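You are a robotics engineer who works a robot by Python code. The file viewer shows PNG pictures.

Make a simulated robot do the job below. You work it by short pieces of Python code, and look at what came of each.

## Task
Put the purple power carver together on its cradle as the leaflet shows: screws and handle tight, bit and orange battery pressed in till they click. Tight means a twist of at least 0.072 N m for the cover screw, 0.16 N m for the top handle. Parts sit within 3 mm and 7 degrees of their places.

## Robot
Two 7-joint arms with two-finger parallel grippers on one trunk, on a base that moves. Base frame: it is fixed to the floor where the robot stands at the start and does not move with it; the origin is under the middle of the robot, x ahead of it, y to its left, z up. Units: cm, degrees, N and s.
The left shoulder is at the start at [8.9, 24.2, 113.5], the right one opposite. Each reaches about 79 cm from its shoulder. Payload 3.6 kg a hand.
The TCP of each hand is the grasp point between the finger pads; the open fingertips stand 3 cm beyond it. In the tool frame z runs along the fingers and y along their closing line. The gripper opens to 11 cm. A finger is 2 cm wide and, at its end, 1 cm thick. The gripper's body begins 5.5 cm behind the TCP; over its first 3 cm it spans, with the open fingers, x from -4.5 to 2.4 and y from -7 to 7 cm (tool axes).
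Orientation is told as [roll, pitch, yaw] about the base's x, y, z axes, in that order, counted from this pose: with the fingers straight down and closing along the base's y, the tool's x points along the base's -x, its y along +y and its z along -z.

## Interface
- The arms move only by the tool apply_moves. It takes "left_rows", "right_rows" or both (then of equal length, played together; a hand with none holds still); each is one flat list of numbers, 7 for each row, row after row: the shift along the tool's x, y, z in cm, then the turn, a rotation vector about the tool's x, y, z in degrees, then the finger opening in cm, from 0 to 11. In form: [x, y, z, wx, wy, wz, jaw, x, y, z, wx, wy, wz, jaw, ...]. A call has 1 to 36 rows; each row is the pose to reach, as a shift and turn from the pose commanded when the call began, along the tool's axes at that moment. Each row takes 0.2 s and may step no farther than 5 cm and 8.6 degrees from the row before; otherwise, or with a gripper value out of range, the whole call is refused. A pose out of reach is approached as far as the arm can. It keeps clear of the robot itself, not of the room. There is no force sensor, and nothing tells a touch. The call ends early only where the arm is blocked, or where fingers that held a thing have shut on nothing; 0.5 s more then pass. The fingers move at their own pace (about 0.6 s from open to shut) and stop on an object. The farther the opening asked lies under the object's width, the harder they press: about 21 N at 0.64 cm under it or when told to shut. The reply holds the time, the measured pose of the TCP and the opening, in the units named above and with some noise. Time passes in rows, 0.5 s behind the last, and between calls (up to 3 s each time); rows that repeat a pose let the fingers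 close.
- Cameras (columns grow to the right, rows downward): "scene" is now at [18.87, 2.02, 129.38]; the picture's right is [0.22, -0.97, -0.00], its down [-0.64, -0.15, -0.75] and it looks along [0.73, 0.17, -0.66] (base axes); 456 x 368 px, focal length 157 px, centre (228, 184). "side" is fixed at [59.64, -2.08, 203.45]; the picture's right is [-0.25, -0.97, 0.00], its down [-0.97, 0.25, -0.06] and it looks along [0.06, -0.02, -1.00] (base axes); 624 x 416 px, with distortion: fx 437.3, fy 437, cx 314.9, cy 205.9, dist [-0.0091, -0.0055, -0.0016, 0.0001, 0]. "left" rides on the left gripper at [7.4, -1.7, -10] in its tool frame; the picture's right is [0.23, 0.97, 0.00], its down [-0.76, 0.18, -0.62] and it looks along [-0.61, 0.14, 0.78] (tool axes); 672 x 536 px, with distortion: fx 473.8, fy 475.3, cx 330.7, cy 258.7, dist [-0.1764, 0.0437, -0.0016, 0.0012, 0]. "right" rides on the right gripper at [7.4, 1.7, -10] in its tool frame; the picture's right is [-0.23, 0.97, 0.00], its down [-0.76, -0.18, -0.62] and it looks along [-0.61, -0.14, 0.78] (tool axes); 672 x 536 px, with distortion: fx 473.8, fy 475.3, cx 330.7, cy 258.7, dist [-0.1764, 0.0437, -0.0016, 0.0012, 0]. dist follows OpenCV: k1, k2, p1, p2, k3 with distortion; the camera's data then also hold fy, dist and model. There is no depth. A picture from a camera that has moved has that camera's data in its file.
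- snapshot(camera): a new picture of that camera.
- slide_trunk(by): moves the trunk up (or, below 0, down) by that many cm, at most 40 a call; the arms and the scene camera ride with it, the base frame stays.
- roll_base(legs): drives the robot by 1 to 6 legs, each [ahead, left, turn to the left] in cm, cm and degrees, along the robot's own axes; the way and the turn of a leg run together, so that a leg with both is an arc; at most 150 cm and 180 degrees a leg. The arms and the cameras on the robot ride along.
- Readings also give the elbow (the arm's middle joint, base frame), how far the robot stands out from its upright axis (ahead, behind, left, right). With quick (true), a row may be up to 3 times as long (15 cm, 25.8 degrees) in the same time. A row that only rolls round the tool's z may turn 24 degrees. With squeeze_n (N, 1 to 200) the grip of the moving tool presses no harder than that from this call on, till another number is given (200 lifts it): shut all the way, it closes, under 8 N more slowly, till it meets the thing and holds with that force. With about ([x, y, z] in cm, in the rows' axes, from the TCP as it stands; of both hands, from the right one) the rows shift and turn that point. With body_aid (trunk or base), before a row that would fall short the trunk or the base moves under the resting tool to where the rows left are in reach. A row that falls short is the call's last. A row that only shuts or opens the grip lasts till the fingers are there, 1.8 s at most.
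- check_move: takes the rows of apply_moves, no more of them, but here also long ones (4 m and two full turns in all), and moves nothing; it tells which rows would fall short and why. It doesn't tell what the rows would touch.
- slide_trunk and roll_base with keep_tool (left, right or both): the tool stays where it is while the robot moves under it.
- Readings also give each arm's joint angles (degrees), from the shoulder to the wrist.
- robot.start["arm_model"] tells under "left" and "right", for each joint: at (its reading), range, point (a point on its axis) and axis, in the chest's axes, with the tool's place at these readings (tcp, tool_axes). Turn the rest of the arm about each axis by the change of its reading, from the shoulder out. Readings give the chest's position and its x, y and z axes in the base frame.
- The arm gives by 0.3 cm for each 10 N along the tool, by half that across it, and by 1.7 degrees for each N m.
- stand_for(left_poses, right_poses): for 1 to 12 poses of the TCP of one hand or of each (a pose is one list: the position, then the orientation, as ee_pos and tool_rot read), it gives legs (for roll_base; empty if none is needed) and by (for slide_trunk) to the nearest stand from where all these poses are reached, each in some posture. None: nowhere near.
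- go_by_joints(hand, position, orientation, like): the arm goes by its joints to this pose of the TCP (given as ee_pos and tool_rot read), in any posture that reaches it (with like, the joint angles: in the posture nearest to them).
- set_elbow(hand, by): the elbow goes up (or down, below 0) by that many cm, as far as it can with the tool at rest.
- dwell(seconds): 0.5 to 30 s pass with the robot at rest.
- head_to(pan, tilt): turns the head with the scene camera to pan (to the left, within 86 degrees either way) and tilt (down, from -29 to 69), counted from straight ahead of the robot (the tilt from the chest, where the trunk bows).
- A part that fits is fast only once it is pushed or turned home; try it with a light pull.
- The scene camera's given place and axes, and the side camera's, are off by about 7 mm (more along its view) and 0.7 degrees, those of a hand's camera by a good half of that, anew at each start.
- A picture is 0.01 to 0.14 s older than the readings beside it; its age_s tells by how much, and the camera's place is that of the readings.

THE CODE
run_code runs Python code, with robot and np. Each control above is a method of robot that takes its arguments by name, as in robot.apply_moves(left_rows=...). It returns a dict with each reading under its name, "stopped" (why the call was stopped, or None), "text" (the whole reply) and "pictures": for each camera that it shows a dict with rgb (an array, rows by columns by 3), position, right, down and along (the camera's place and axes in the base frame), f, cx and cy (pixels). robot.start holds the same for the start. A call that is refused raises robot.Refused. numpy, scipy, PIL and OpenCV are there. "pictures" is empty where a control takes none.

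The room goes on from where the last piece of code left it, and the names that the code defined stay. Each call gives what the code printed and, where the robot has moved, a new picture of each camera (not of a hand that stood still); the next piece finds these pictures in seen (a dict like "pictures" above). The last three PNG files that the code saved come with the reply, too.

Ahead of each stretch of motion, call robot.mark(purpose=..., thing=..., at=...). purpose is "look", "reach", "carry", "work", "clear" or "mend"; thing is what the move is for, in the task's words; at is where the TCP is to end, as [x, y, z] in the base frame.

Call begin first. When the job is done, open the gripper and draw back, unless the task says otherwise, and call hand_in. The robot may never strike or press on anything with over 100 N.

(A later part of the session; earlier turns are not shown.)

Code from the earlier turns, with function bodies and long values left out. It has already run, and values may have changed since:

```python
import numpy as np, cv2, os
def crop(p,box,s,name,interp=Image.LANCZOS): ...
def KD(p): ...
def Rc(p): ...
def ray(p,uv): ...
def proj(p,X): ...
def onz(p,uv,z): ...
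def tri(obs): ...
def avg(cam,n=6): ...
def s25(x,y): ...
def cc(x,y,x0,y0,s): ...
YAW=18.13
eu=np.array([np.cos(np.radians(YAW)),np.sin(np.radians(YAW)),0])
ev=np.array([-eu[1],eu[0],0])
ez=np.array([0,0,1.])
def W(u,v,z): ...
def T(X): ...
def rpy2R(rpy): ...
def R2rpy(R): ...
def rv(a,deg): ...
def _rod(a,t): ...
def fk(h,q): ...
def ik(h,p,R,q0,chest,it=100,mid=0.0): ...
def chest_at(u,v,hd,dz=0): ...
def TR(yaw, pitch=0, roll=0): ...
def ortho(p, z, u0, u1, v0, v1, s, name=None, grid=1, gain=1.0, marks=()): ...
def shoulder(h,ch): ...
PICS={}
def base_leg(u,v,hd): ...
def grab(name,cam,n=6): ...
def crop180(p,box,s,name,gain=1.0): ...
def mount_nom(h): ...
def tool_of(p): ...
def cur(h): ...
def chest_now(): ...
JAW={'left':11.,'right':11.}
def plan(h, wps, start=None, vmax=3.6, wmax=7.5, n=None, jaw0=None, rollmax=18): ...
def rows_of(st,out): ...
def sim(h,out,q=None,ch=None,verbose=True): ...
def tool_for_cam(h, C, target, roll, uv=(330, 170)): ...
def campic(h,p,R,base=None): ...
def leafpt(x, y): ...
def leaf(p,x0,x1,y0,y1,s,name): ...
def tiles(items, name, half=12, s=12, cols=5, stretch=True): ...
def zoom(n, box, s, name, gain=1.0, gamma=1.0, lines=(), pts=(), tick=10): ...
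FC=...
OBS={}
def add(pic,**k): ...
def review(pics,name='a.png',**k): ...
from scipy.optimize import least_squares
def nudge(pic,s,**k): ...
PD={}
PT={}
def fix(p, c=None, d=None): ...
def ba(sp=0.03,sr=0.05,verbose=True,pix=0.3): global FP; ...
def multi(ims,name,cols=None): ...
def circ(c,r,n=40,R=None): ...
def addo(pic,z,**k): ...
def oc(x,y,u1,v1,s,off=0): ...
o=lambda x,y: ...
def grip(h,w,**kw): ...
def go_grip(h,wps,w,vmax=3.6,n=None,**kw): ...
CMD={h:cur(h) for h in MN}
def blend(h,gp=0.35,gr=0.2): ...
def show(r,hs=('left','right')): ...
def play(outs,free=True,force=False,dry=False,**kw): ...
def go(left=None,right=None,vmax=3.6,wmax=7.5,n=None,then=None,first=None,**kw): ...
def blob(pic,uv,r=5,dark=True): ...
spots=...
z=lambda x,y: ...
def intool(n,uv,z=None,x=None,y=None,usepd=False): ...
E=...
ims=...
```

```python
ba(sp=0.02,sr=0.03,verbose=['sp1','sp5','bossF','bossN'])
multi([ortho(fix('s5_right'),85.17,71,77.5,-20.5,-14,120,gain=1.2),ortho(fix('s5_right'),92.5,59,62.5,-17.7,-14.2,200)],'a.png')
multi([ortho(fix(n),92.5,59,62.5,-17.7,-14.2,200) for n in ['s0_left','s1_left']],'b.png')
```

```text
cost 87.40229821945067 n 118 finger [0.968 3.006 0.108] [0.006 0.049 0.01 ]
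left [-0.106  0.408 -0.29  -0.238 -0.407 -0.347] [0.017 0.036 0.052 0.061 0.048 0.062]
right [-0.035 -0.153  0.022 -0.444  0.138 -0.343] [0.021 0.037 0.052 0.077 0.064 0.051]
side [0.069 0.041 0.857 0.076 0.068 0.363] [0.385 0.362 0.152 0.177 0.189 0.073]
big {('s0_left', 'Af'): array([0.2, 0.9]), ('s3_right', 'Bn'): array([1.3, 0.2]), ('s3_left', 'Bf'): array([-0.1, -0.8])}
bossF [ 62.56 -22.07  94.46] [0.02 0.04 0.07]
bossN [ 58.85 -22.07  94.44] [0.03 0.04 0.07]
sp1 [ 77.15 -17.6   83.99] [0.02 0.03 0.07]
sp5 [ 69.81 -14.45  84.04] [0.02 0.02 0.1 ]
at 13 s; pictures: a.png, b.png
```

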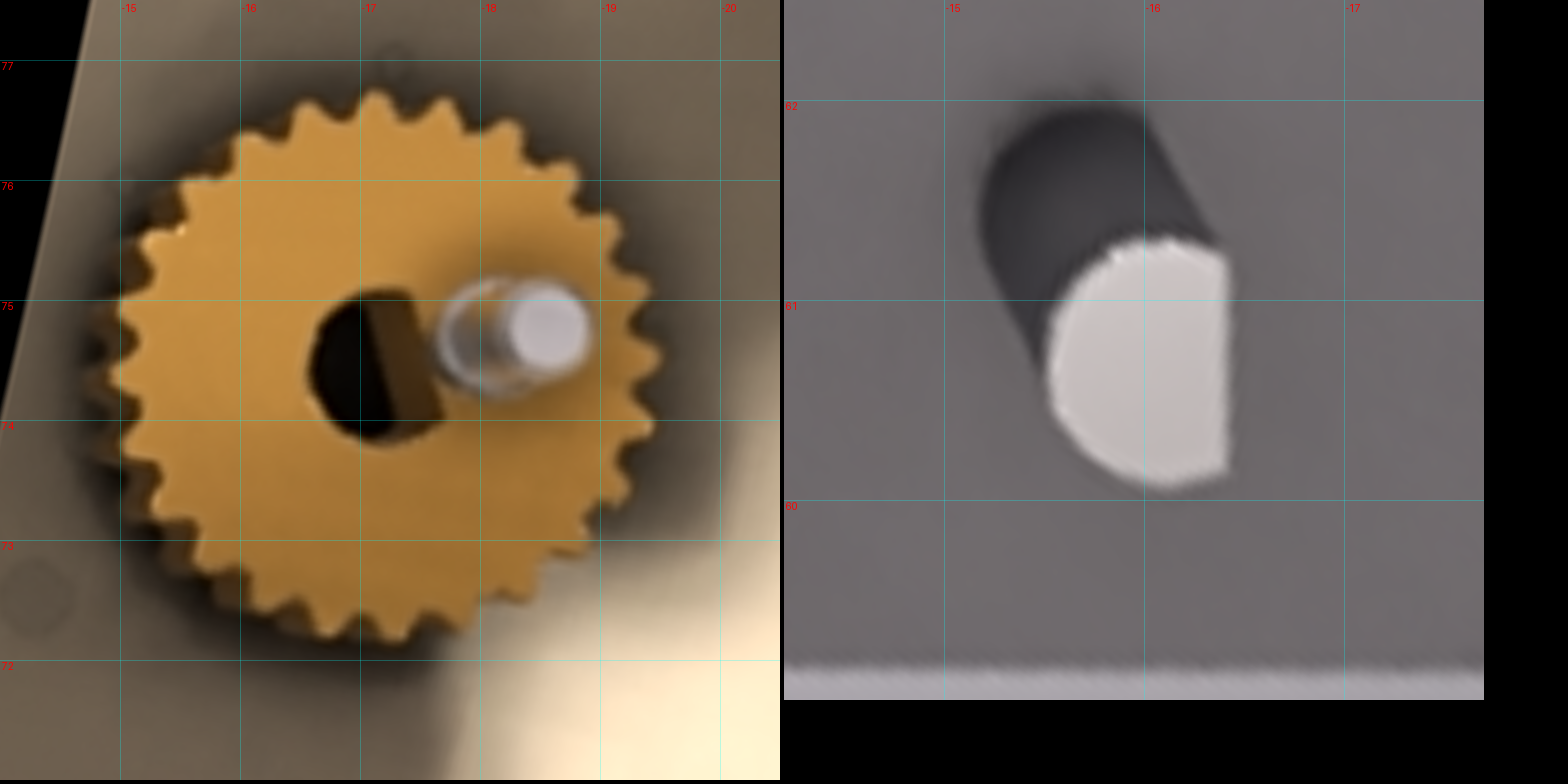

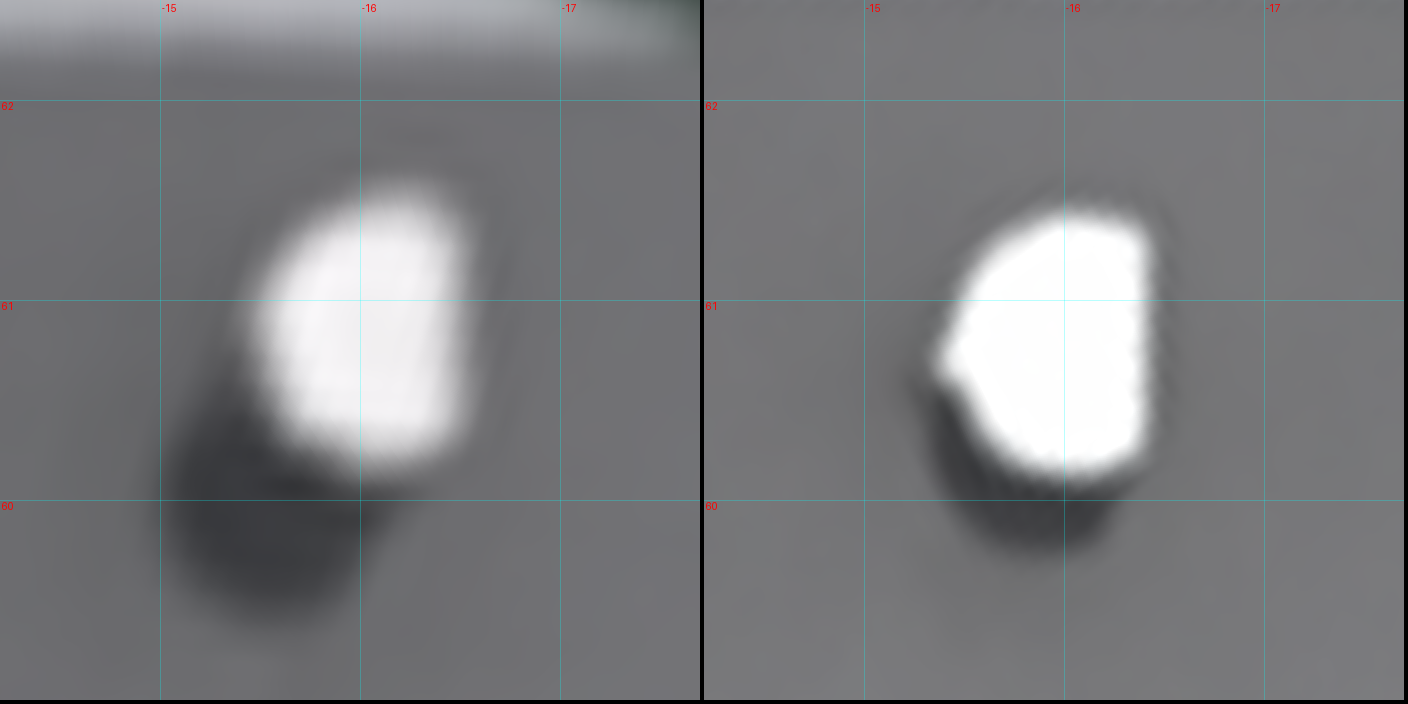

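```python
pr=W(74.44,-17.2,87.0)
robot.mark(purpose='mend',thing='gear',at=list(pr))
r=go(right=[(W(73.8,-17.15,94),TR(-83),6.2),(pr+2.5*ez,TR(-80.5),6.2),(pr,TR(-80.5),6.2)],vmax=2.2)
grab('s6_right','right',6)
multi([ortho(fix('s6_right'),85.17,71,77.5,-20.5,-14,120,gain=1.3)],'a.png')
```

```text
t 15.3 stopped: None chest [ 32.9 -29.3 113.9]
  right w 6.2 q [ 100.   21. -102.   94. -120.   94.  -29.] elb [ 76. -46. 112.]
   {"right joints allow a turn about the tool's z of": [220.0, -150.0]}
  meas right [ 74.39 -17.23  87.03] [ -0.02  -0.17 -80.34] meas-cmd [-0.05 -0.03  0.03] [-0.17 -0.01  0.16]
at 15 s; pictures: scene, right, side, a.png
```

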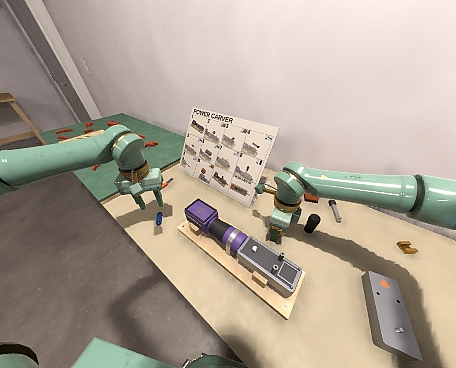

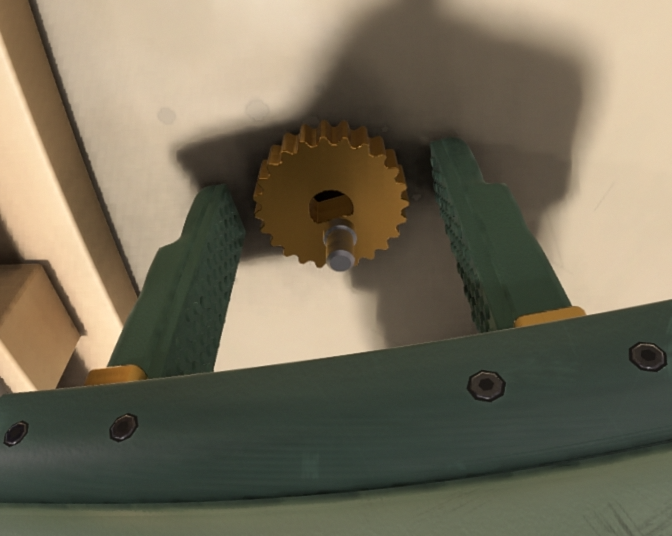

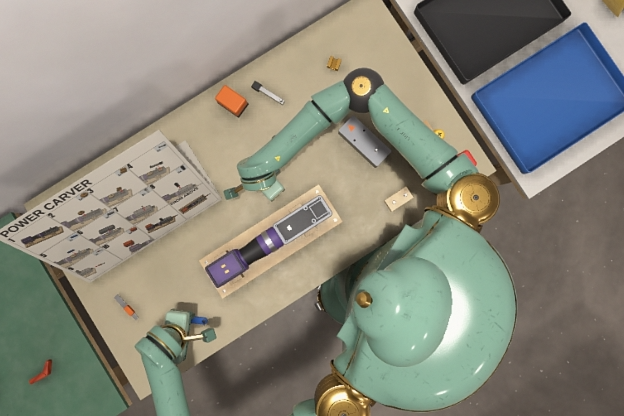

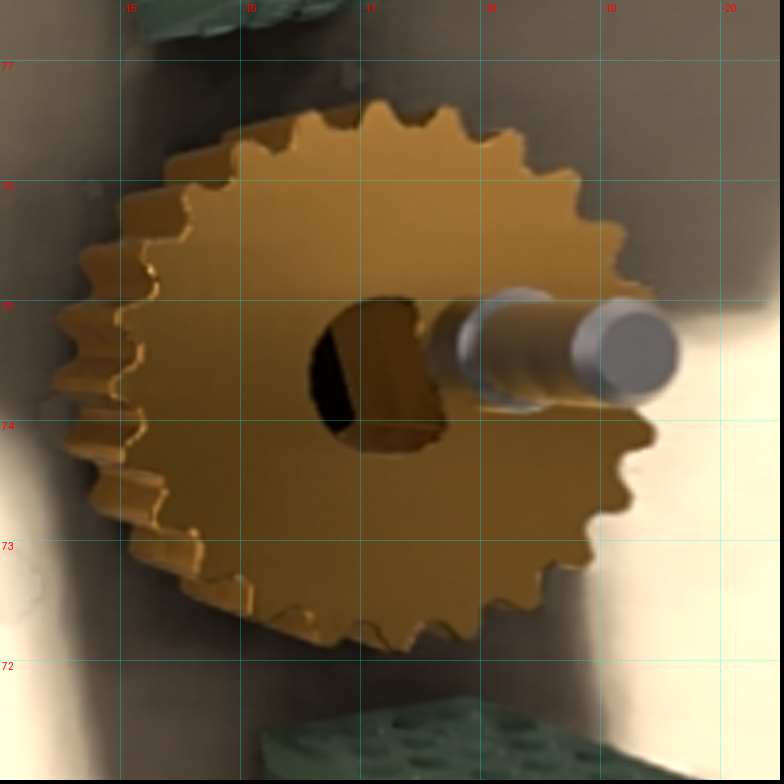

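```python
pr=W(74.42,-17.2,86.8)
r=go(right=[(pr,TR(-80.5),6.2)],n=1,free=False)
```

```text
t 15.6 stopped: None chest [ 32.9 -29.3 113.9]
  right w 6.2 q [ 100.   21. -102.   94. -120.   94.  -29.] elb [ 76. -46. 112.]
   {"right joints allow a turn about the tool's z of": [220.0, -150.0]}
  meas right [ 74.43 -17.21  87.03] [ -0.01  -0.13 -80.34] meas-cmd [ 0.01 -0.01  0.23] [-0.13 -0.02  0.16]
at 16 s; pictures: scene, side
```

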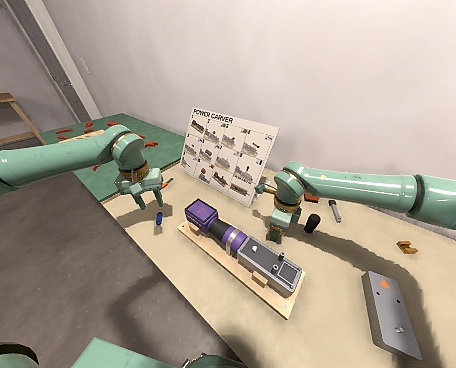

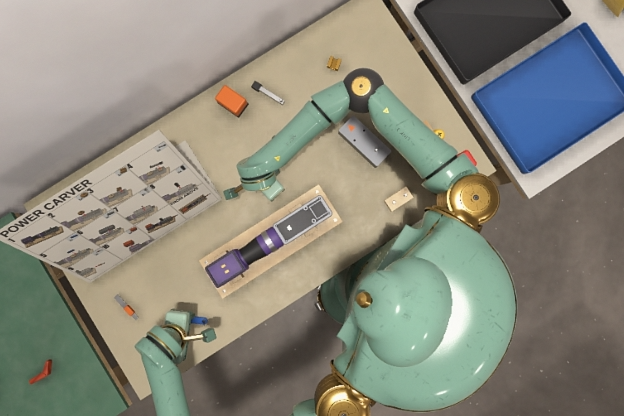

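```python
pr=W(74.40,-17.21,87.02)
r=go(right=[(pr,TR(-80.5),6.2)],n=1,free=False,then={'right':0})
grab('s7_right','right',4)
r=go(right=[(pr+1.5*ez,TR(-80.5))],vmax=1.5)
a=[robot.snapshot(camera='right')['pictures']['right'] for i in range(4)]
grab('s8_right','right',4)
multi([zoom(n,(240,105,430,285),4,None,gain=1.4) for n in ['s7_right',a[0],a[3],'s8_right']],'a.png',2)
```

```text
t 16.7 stopped: None chest [ 32.9 -29.3 113.9]
  right w 4.46 q [ 100.   21. -102.   94. -120.   94.  -29.] elb [ 76. -45. 112.]
   {"right joints allow a turn about the tool's z of": [220.0, -150.0]}
  meas right [ 74.44 -17.12  86.88] [ -0.08  -0.2  -80.3 ] meas-cmd [ 0.04  0.09 -0.14] [-0.21  0.04  0.2 ]
t 17.6 stopped: None chest [ 32.9 -29.3 113.9]
  right w 4.46 q [ 102.   21. -101.   95. -119.   95.  -30.] elb [ 76. -45. 113.]
   {"right joints allow a turn about the tool's z of": [220.0, -140.0]}
  meas right [ 74.48 -17.04  88.4 ] [ -0.11  -0.15 -80.19] meas-cmd [ 0.08  0.17 -0.12] [-0.16  0.09  0.31]
at 18 s; pictures: scene, right, side, a.png
```

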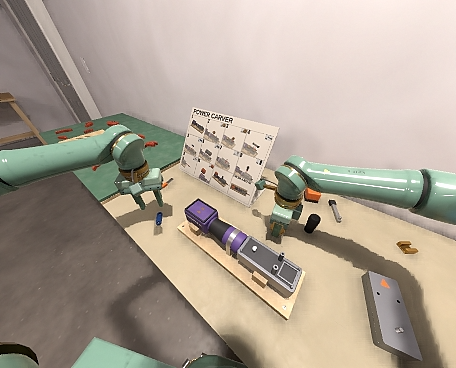

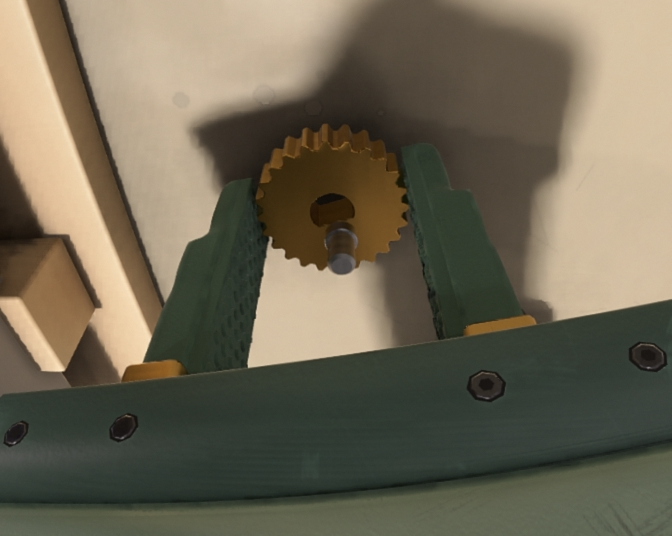

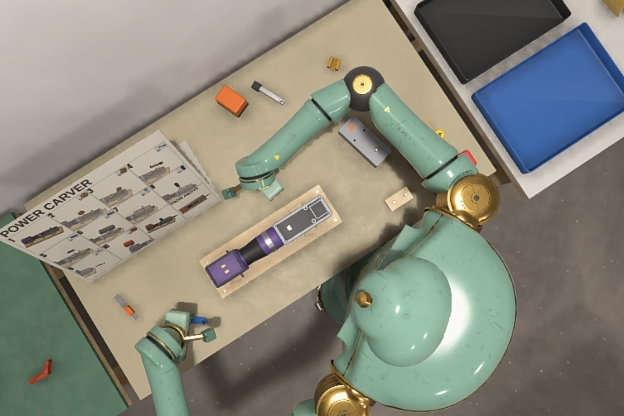

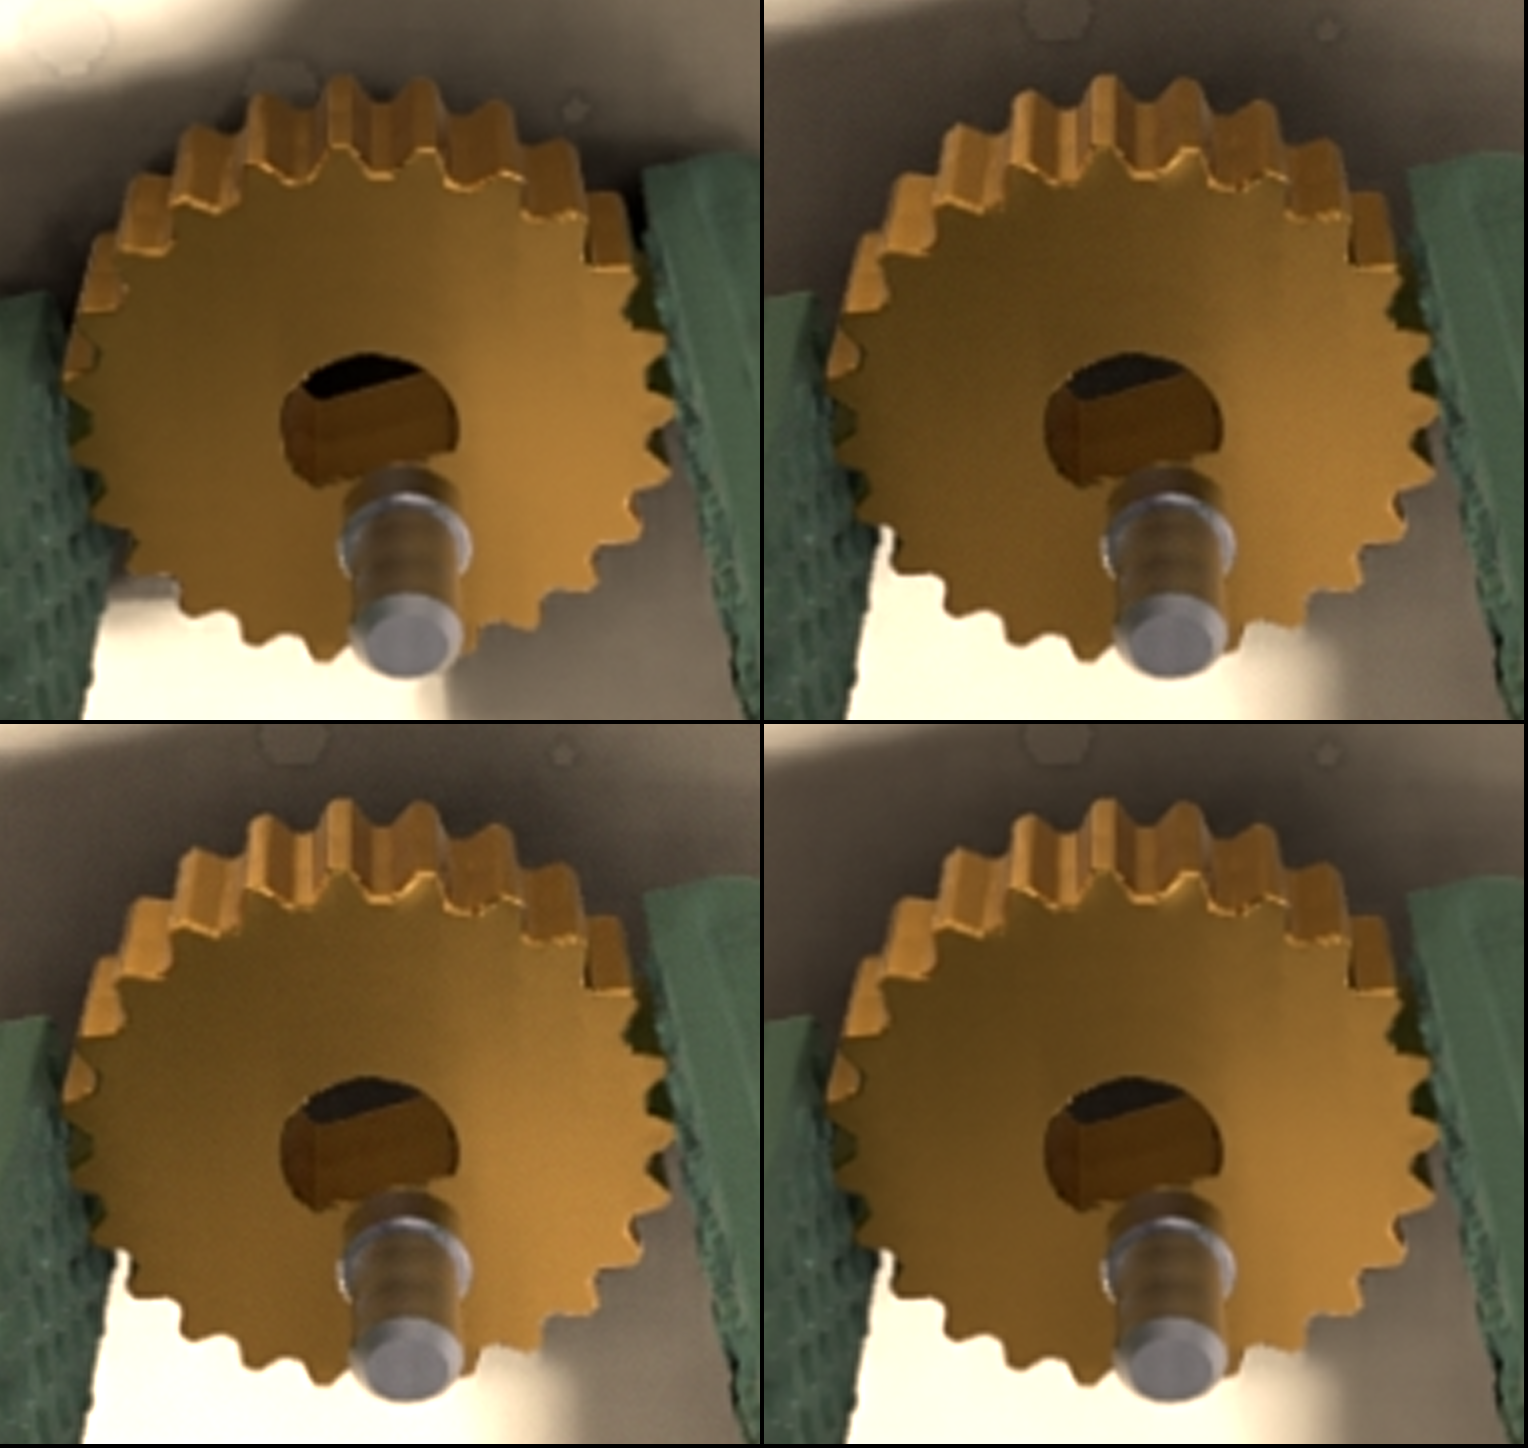

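```python
pr=W(60.74,-16.03,96.3)
robot.mark(purpose='carry',thing='gear',at=list(W(60.74,-16.03,94.3)))
r=go(right=[(W(73,-17,93),TR(-84)),(W(67,-16.5,97.3),TR(-92)),(W(61.5,-16.1,97.3),TR(-96)),(pr,TR(-96.3))],vmax=2.0)
grab('s9_right','right',8)
multi([ortho(fix('s7_right'),85.17,72.9,75.9,-18.7,-15.7,250,gain=1.5,grid=.5),zoom('s9_right',(220,40,460,360),3,None)],'a.png')
```

```text
t 20.3 stopped: None chest [ 32.9 -29.3 113.8]
  right w 4.46 q [ 106.   13.  -91.  113. -119.  107.    6.] elb [ 75. -41. 116.]
   {"right joints allow a turn about the tool's z of": [190.0, -180.0]}
  meas right [ 60.89 -16.06  96.3 ] [  0.02  -0.1  -96.06] meas-cmd [ 0.15 -0.03  0.  ] [-0.1  -0.01  0.24]
at 20 s; pictures: scene, right, side, a.png
```

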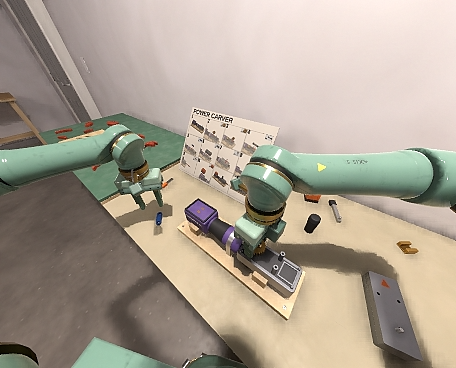

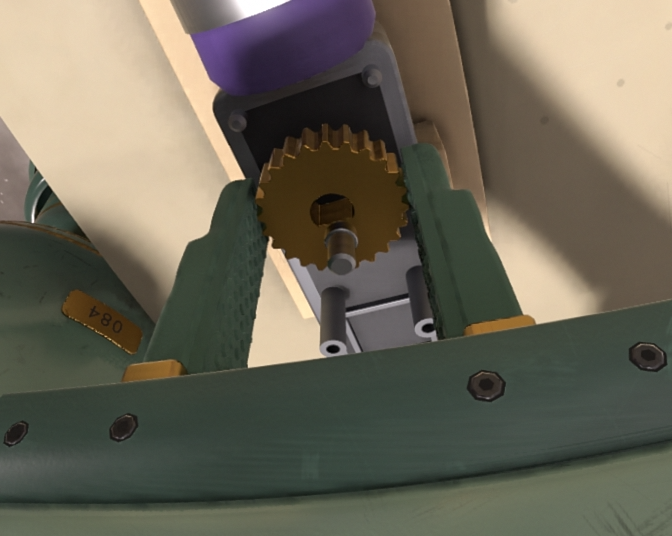

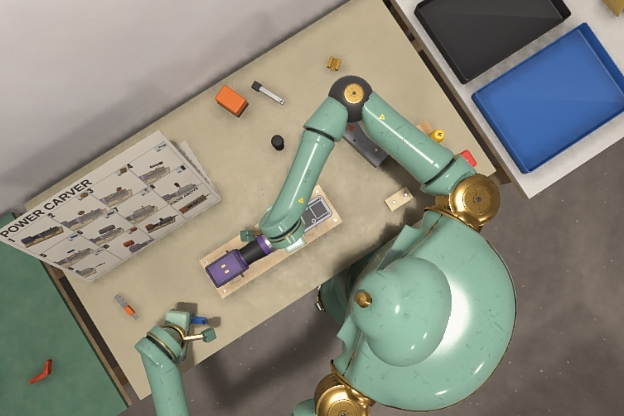

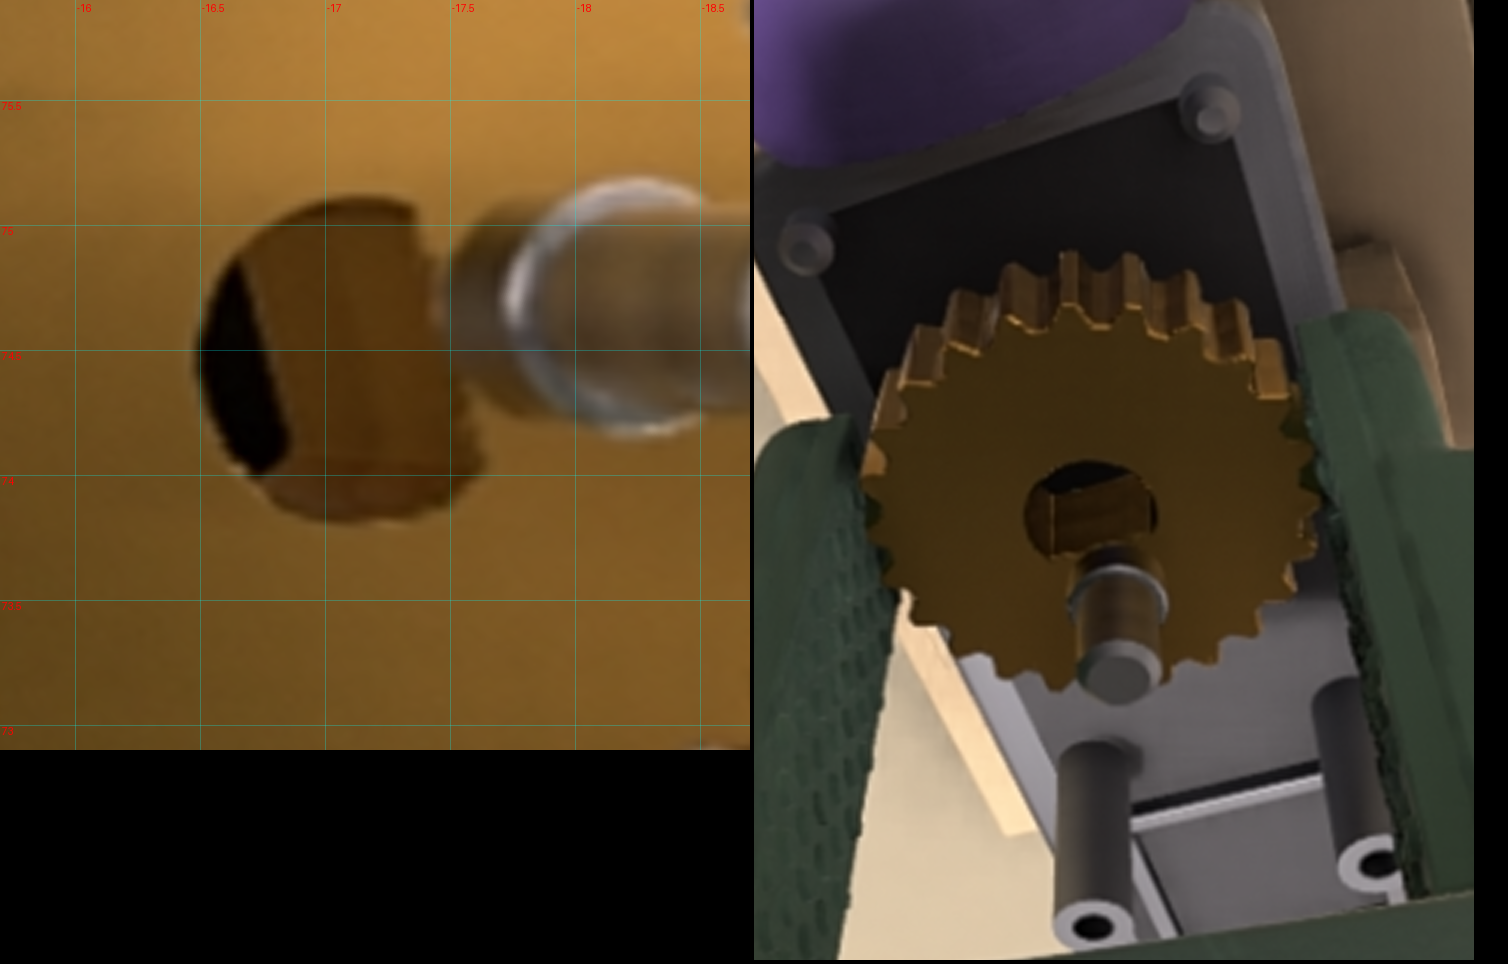

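```python
def patch_match(pic,name,ref,half=0.45,normal=None,search=0.35,res=0.02):
    # match a level patch round a known point between a reference picture and a new one
    X=PT[name]; Xr=onz(fix(ref),OBS[(ref,name)],X[2])
    def pat(n,C,h):
        g=np.arange(-h,h+1e-9,res); U,V=np.meshgrid(g,g,indexing='ij'); m=proj(fix(n),C+U[...,None]*eu+V[...,None]*ev).astype(np.float32)
        im=np.log(np.asarray(PICS[n]['rgb'],np.float32).mean(2)+5); w=cv2.remap(im,m[...,0],m[...,1],cv2.INTER_CUBIC)
        return cv2.GaussianBlur(w,(0,0),1.5)-cv2.GaussianBlur(w,(0,0),6)
    a=pat(ref,Xr,half); b=pat(pic,X,half+search); c=cv2.matchTemplate(b,a,cv2.TM_CCOEFF_NORMED); i,j=np.unravel_index(c.argmax(),c.shape)
    return proj(fix(pic),X+(i*res-search)*eu+(j*res-search)*ev),c.max()
def predict(pics,names,fn='a.png',half=12,s=9,cols=7):
    global PRED
    PRED={}
    for a in pics:
        for n in names:
            uv=proj(fix(a),PT[n])
            if 5<uv[0]<667 and 5<uv[1]<400: PRED[(a,n)]=uv
    tiles([(a,v,n) for (a,n),v in PRED.items()],fn,half=half,s=s,cols=cols)
def accept(pic,s,**k):
    for n,d in k.items(): OBS[(pic,n)]=PRED[(pic,n)]+np.array(d)/s
PRED={(a,n):proj(fix(a),PT[n]) for a,ns in dict(s6_right=['sp4','sp5','sp2'],s7_right=['sp4','sp5','sp2'],s8_right=['sp4','sp5','sp2'],s9_right=['sp1','sp3','sp6','pinFL','pinNL','bossN','bossF']).items() for n in ns}
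tiles([(a,v,n) for (a,n),v in PRED.items()],'a.png',half=15,s=9,cols=6)
```

```text
at 20 s; pictures: a.png
```

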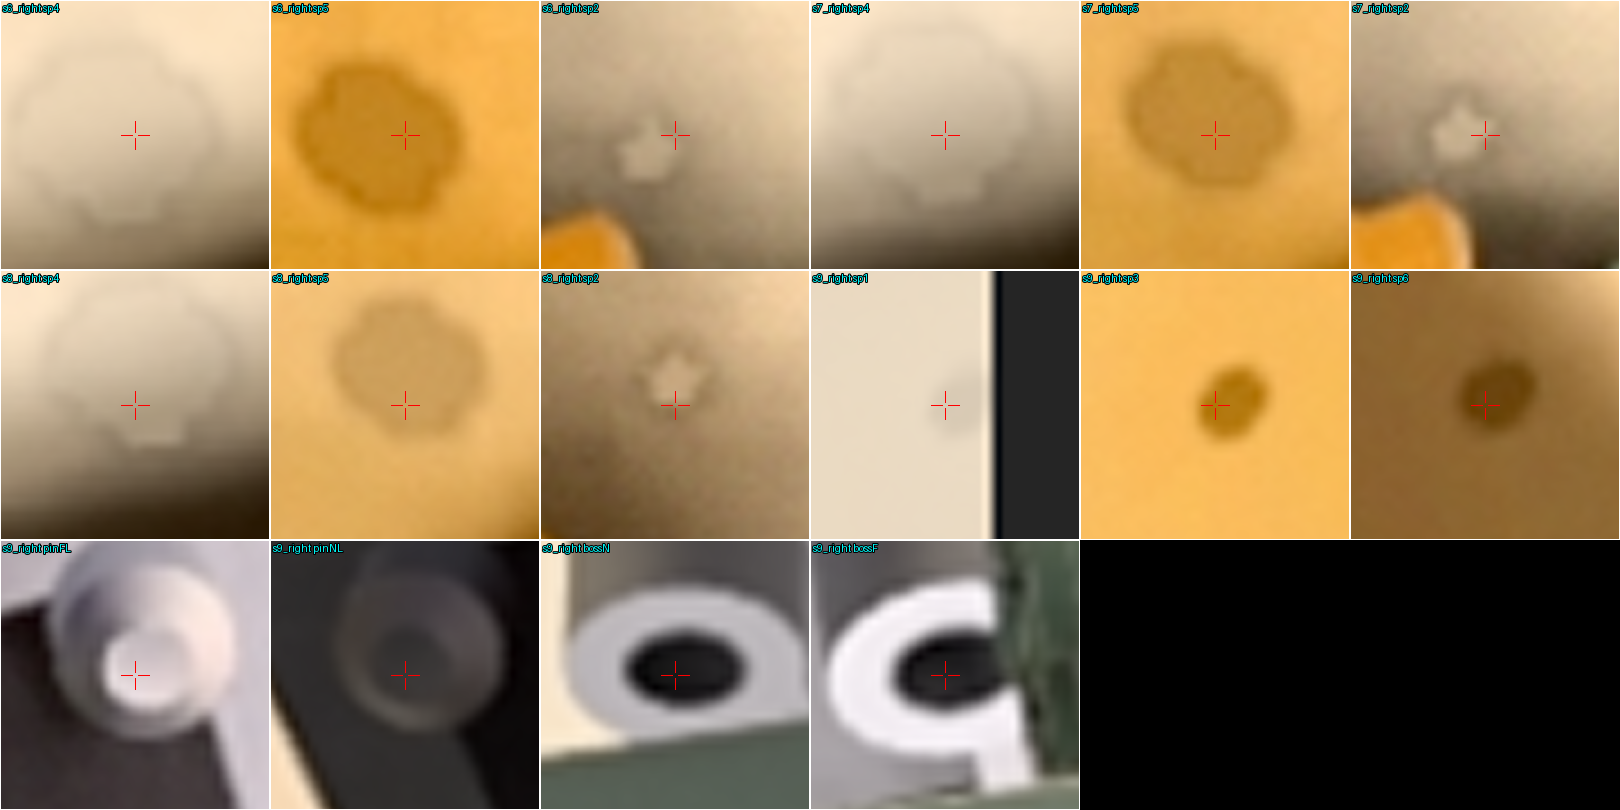

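```python
accept('s6_right',9,sp4=(-23,0),sp5=(-26,4),sp2=(-25,14))
accept('s7_right',9,sp4=(-12,-22),sp5=(-6,-20),sp2=(-22,-4))
accept('s8_right',9,sp4=(9,-45),sp5=(4,-38),sp2=(3,-27))
accept('s9_right',9,sp3=(17,-3),sp6=(12,-10),pinFL=(13,-7),pinNL=(6,-6),bossN=(10,-8),bossF=(10,-6))
ba(sp=0.06,sr=0.06)
def true_tool(n):
    p=PICS[n]; t,R=tool_of(p); a=fix(p); b=fix(n); D=Rc(b).T@Rc(a)
    return b['position']+D@(t-a['position']),D@R
for n in ['s4_right','s6_right','s7_right','s8_right','s9_right']: t,R=true_tool(n); print(n,T(t),R2rpy(rv(ez,-YAW)@R))
multi([ortho(fix('s7_right'),PT['gc'][2],72.9,75.9,-18.7,-15.7,250,gain=1.5,grid=.5),ortho(fix('s5_right'),92.6,59.2,62.2,-17.6,-14.6,250,grid=.5),ortho(fix('s1_left'),92.6,59.2,62.2,-17.6,-14.6,250,grid=.5),ortho(fix('s0_left'),92.6,59.2,62.2,-17.6,-14.6,250,grid=.5)],'a.png',2)
```

```text
cost 83.06388015621066 n 148 finger [0.966 3.004 0.097] [0.007 0.049 0.013]
left [-0.118  0.413 -0.25  -0.199 -0.367 -0.326] [0.028 0.042 0.059 0.103 0.09  0.075]
right [ 0.002 -0.154  0.059 -0.434  0.02  -0.378] [0.026 0.039 0.058 0.088 0.088 0.057]
side [0.083 0.064 0.833 0.08  0.075 0.368] [0.393 0.375 0.175 0.184 0.193 0.087]
big {('s0_left', 'Af'): array([0.1, 0.9]), ('s3_right', 'Bn'): array([1.1, 0.2]), ('s3_left', 'Bf'): array([-0.2, -0.8])}
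batNL [ 94.11 -20.24  83.96] [0.06 0.04 0.1 ]
bayFL [63.69  6.84 93.74] [0.07 0.06 0.14]
bayFR [63.55 -1.19 93.89] [0.07 0.05 0.14]
bossF [ 62.55 -22.09  94.4 ] [0.03 0.04 0.07]
bossN [ 58.84 -22.08  94.38] [0.03 0.04 0.07]
cNL [54.83  9.33 85.67] [0.06 0.06 0.16]
cNR [ 54.65 -28.6   85.61] [0.09 0.06 0.15]
covL [ 71.18 -42.97  87.24] [0.16 0.12 0.4 ]
covR [ 72.08 -46.61  87.14] [0.16 0.13 0.34]
csNL [56.3   7.83 85.75] [0.06 0.06 0.16]
csNR [ 56.14 -27.16  85.77] [0.09 0.05 0.15]
gc [ 86.27 -16.98  85.1 ] [0.03 0.04 0.08]
goldF [61.57  2.82 93.42] [0.06 0.05 0.12]
goldN [59.96  2.82 93.47] [0.06 0.05 0.12]
gpin [ 86.4  -17.81  86.57] [0.03 0.04 0.08]
gt0 [ 88.54 -17.09  85.18] [0.04 0.04 0.1 ]
gt2 [ 88.16 -18.27  85.11] [0.04 0.05 0.1 ]
gt8 [ 84.99 -18.85  85.12] [0.03 0.05 0.09]
gt9 [ 84.53 -18.46  85.11] [0.03 0.05 0.09]
lh1 [52.47 16.82 84.76] [0.05 0.06 0.16]
lh2 [54.86 19.78 84.71] [0.05 0.09 0.19]
link [53.67 18.3  84.7 ] [0.05 0.07 0.17]
lstand [96.78 -4.69 84.22] [0.09 0.09 0.17]
pinFL [ 62.98 -13.55  92.02] [0.03 0.03 0.07]
pinFR [ 62.93 -26.39  91.94] [0.03 0.05 0.08]
pinNL [ 58.49 -13.52  92.02] [0.03 0.03 0.07]
pinNR [ 58.37 -26.42  91.86] [0.04 0.05 0.08]
pkFL [ 62.26 -23.24  91.8 ] [0.09 0.04 0.13]
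pkFR [ 62.32 -26.35  91.7 ] [0.04 0.05 0.08]
pkNL [ 59.04 -23.24  91.74] [0.04 0.05 0.08]
pkNR [ 58.97 -26.34  91.74] [0.04 0.05 0.08]
rhFL [ 99.29 -27.79  85.23] [0.08 0.05 0.1 ]
rhFR [100.11 -29.51  85.28] [0.08 0.06 0.1 ]
rpin [ 91.47 -32.47  86.13] [0.06 0.05 0.09]
scr1 [ 51.6  -42.9   86.34] [0.1  0.08 0.16]
scr2 [ 51.51 -46.43  86.39] [0.11 0.09 0.16]
sp1 [ 77.14 -17.62  83.95] [0.03 0.03 0.08]
sp2 [ 76.11 -15.26  83.95] [0.03 0.03 0.07]
sp3 [ 74.68 -19.86  83.96] [0.03 0.03 0.07]
sp4 [ 72.48 -14.49  83.95] [0.03 0.03 0.08]
sp5 [ 69.8  -14.44  83.96] [0.03 0.03 0.08]
sp6 [ 70.6  -20.81  83.95] [0.03 0.03 0.08]
s0_left [-0.033  0.006  0.017 -0.013 -0.034 -0.011]
s0_right [ 0.03  -0.014  0.008  0.012  0.025 -0.005]
s1_left [-0.001 -0.005 -0.043  0.001  0.007  0.023]
s1_right [ 0.034 -0.039 -0.038  0.01  -0.     0.06 ]
s2_right [ 0.002  0.043  0.013 -0.024  0.014 -0.056]
s3_left [ 0.014 -0.034 -0.001  0.013  0.001  0.006]
s3_right [ 0.013  0.002  0.025  0.005  0.016 -0.004]
s4_right [-0.019 -0.026 -0.04   0.005 -0.012  0.003]
s5_right [ 0.012 -0.04  -0.033  0.038  0.012 -0.024]
s6_right [ 0.062 -0.065  0.037  0.01   0.011  0.023]
s7_right [ 0.041  0.025 -0.052 -0.002  0.01  -0.022]
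s8_right [-0.025  0.077  0.035 -0.019 -0.005  0.002]
s9_right [-0.043 -0.006 -0.002 -0.035 -0.04   0.013]
s4_right [ 86.177 -16.952  87.24 ] [ -0.068   0.447 -86.301]
s6_right [ 74.454 -17.209  86.961] [  0.002  -0.161 -80.351]
s7_right [ 74.488 -17.115  86.934] [ -0.083  -0.2   -80.279]
s8_right [ 74.454 -17.128  88.426] [ -0.119  -0.166 -80.199]
s9_right [ 60.839 -16.047  96.305] [ -0.013  -0.131 -96.094]
at 20 s; pictures: a.png
```

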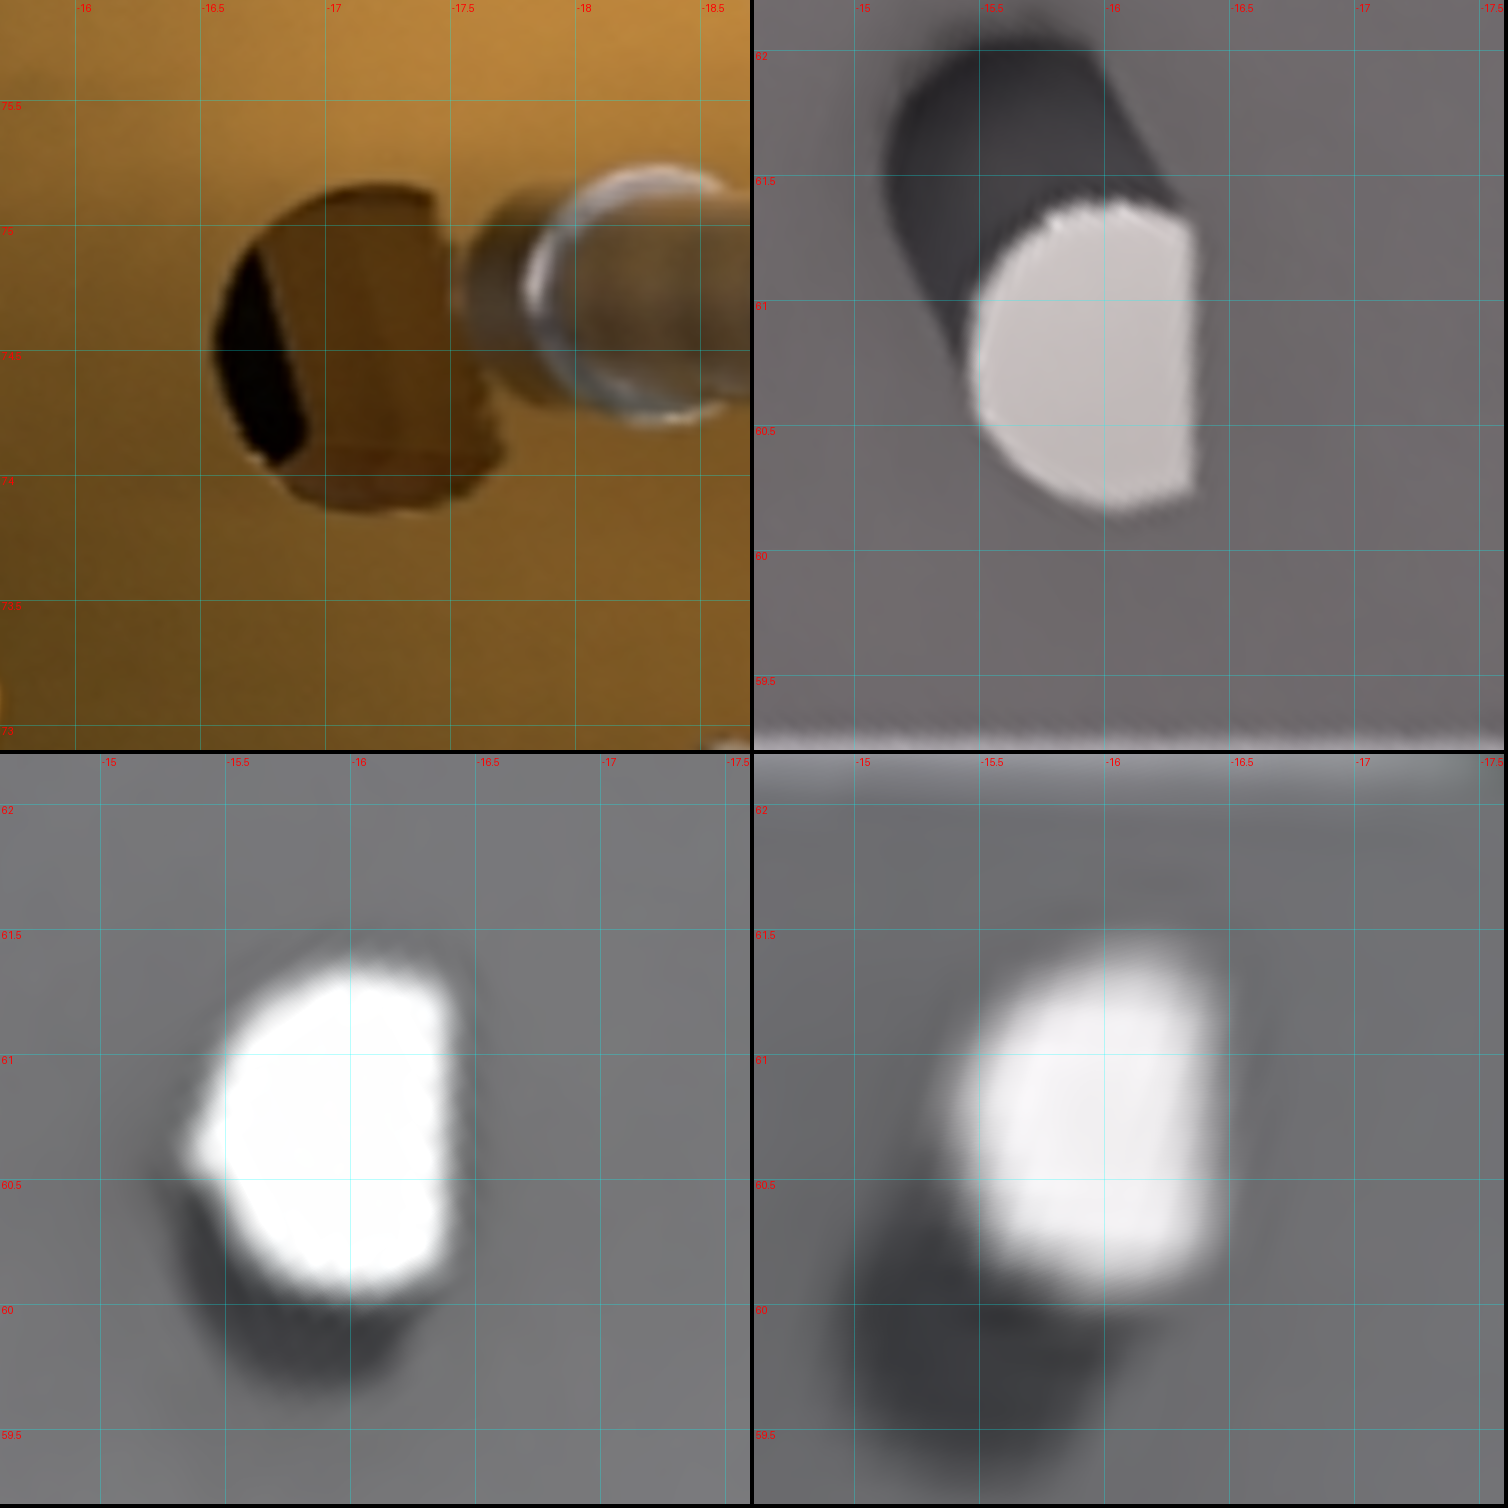

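```python
def locate(pic,names=None,ref=None,sp=0.06,sr=0.06,thr=0.55,half=0.4):
    if ref:
        for n in names:
            uv,c=patch_match(pic,n,ref,half=half)
            if c>thr: OBS[(pic,n)]=uv
            else: print('  no match',n,round(c,2))
    ks=[b for a,b in OBS if a==pic and b in PT]; X=np.array([PT[k] for k in ks]); U=np.array([OBS[(pic,k)] for k in ks])
    f=lambda d:np.r_[(proj(fix(PICS[pic],None,d),X)-U).ravel()/0.3,d/([sp]*3+[sr]*3)]
    s=least_squares(f,np.zeros(6),loss='soft_l1',f_scale=2.); PD[pic]=s.x
    t,R=true_tool(pic); print('  located',pic,T(t).round(3),R2rpy(rv(ez,-YAW)@R).round(2),'res',{k:round(float(np.hypot(*e))*.3,1) for k,e in zip(ks,s.fun[:-6].reshape(-1,2))})
    return t,R
def rel(h,steps,dyaw=0,jaw=None,**kw):
    # steps: list of (du,dv,dz) from the commanded pose, one per row
    p,R=CMD[h]; return play({h:[(p+W(*s[:3]),rv(ez,s[3] if len(s)>3 else dyaw)@R,JAW[h] if jaw is None else jaw) for s in steps]},free=False,**kw)
robot.mark(purpose='carry',thing='gear',at=list(W(60.73,-16.0,94.35)))
r=rel('right',[(-.11,.05,-.3),(-.11,.05,-.55),(-.11,.05,-.62)])
grab('s10_right','right',6); locate('s10_right',['pinFL','pinNL','bossN','sp3','sp6'],'s9_right');
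```

```text
t 21.3 stopped: None chest [ 32.9 -29.3 113.8]
  right w 4.46 q [ 106.   13.  -92.  113. -120.  106.    7.] elb [ 75. -41. 116.]
   {"right joints allow a turn about the tool's z of": [190.0, -180.0]}
  meas right [ 60.57 -15.82  95.63] [ -0.06  -0.06 -95.99] meas-cmd [-0.11  0.17 -0.05] [-0.03  0.06  0.26]
  no match bossN 0.46
  located s10_right [ 60.691 -15.914  95.642] [ -0.07  -0.08 -96.03] res {'pinFL': 0.5, 'pinNL': 0.3, 'sp3': 0.1, 'sp6': 0.1}
at 21 s; pictures: scene, right, side
```

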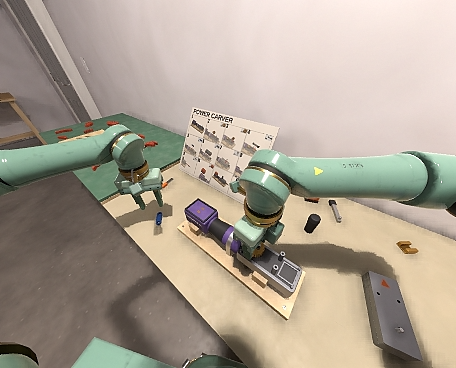

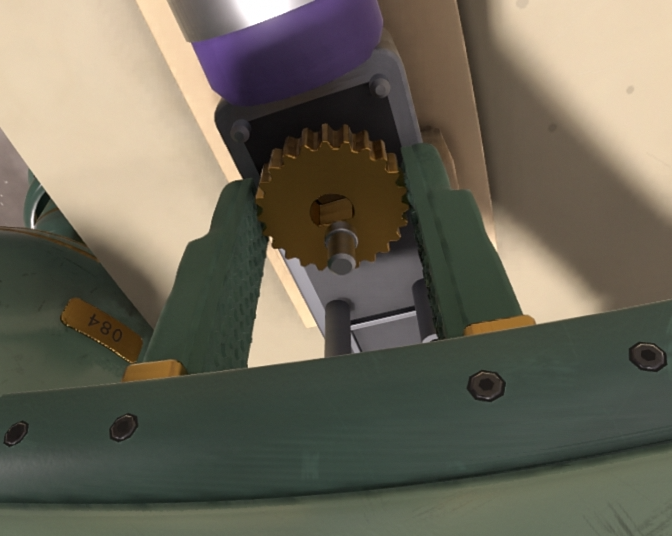

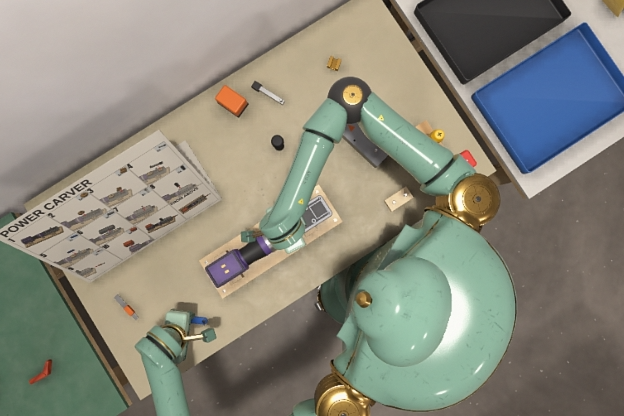

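```python
r=rel('right',[(.03,-.08,-.05),(.03,-.08,-.2),(.03,-.08,-.35),(.03,-.08,-.5)])
grab('s11_right','right',6); locate('s11_right',['pinFL','pinNL','sp3','sp6'],'s9_right');
multi([zoom(n,(220,60,440,290),3.4,None,gain=1.8) for n in ['s10_right','s11_right']],'a.png',2)
```

```text
t 22.8 stopped: None chest [ 32.9 -29.2 113.8]
  right w 4.46 q [ 105.   13.  -92.  113. -120.  106.    7.] elb [ 75. -41. 116.]
   {"right joints allow a turn about the tool's z of": [190.0, -180.0]}
  meas right [ 60.63 -16.04  95.25] [ -0.01   0.   -96.02] meas-cmd [-0.08  0.04  0.07] [0.02 0.01 0.23]
  located s11_right [ 60.691 -16.016  95.225] [ -0.02   0.02 -96.07] res {'pinFL': 0.6, 'pinNL': 0.6, 'sp3': 0.2, 'sp6': 0.1}
at 23 s; pictures: scene, right, side, a.png
```

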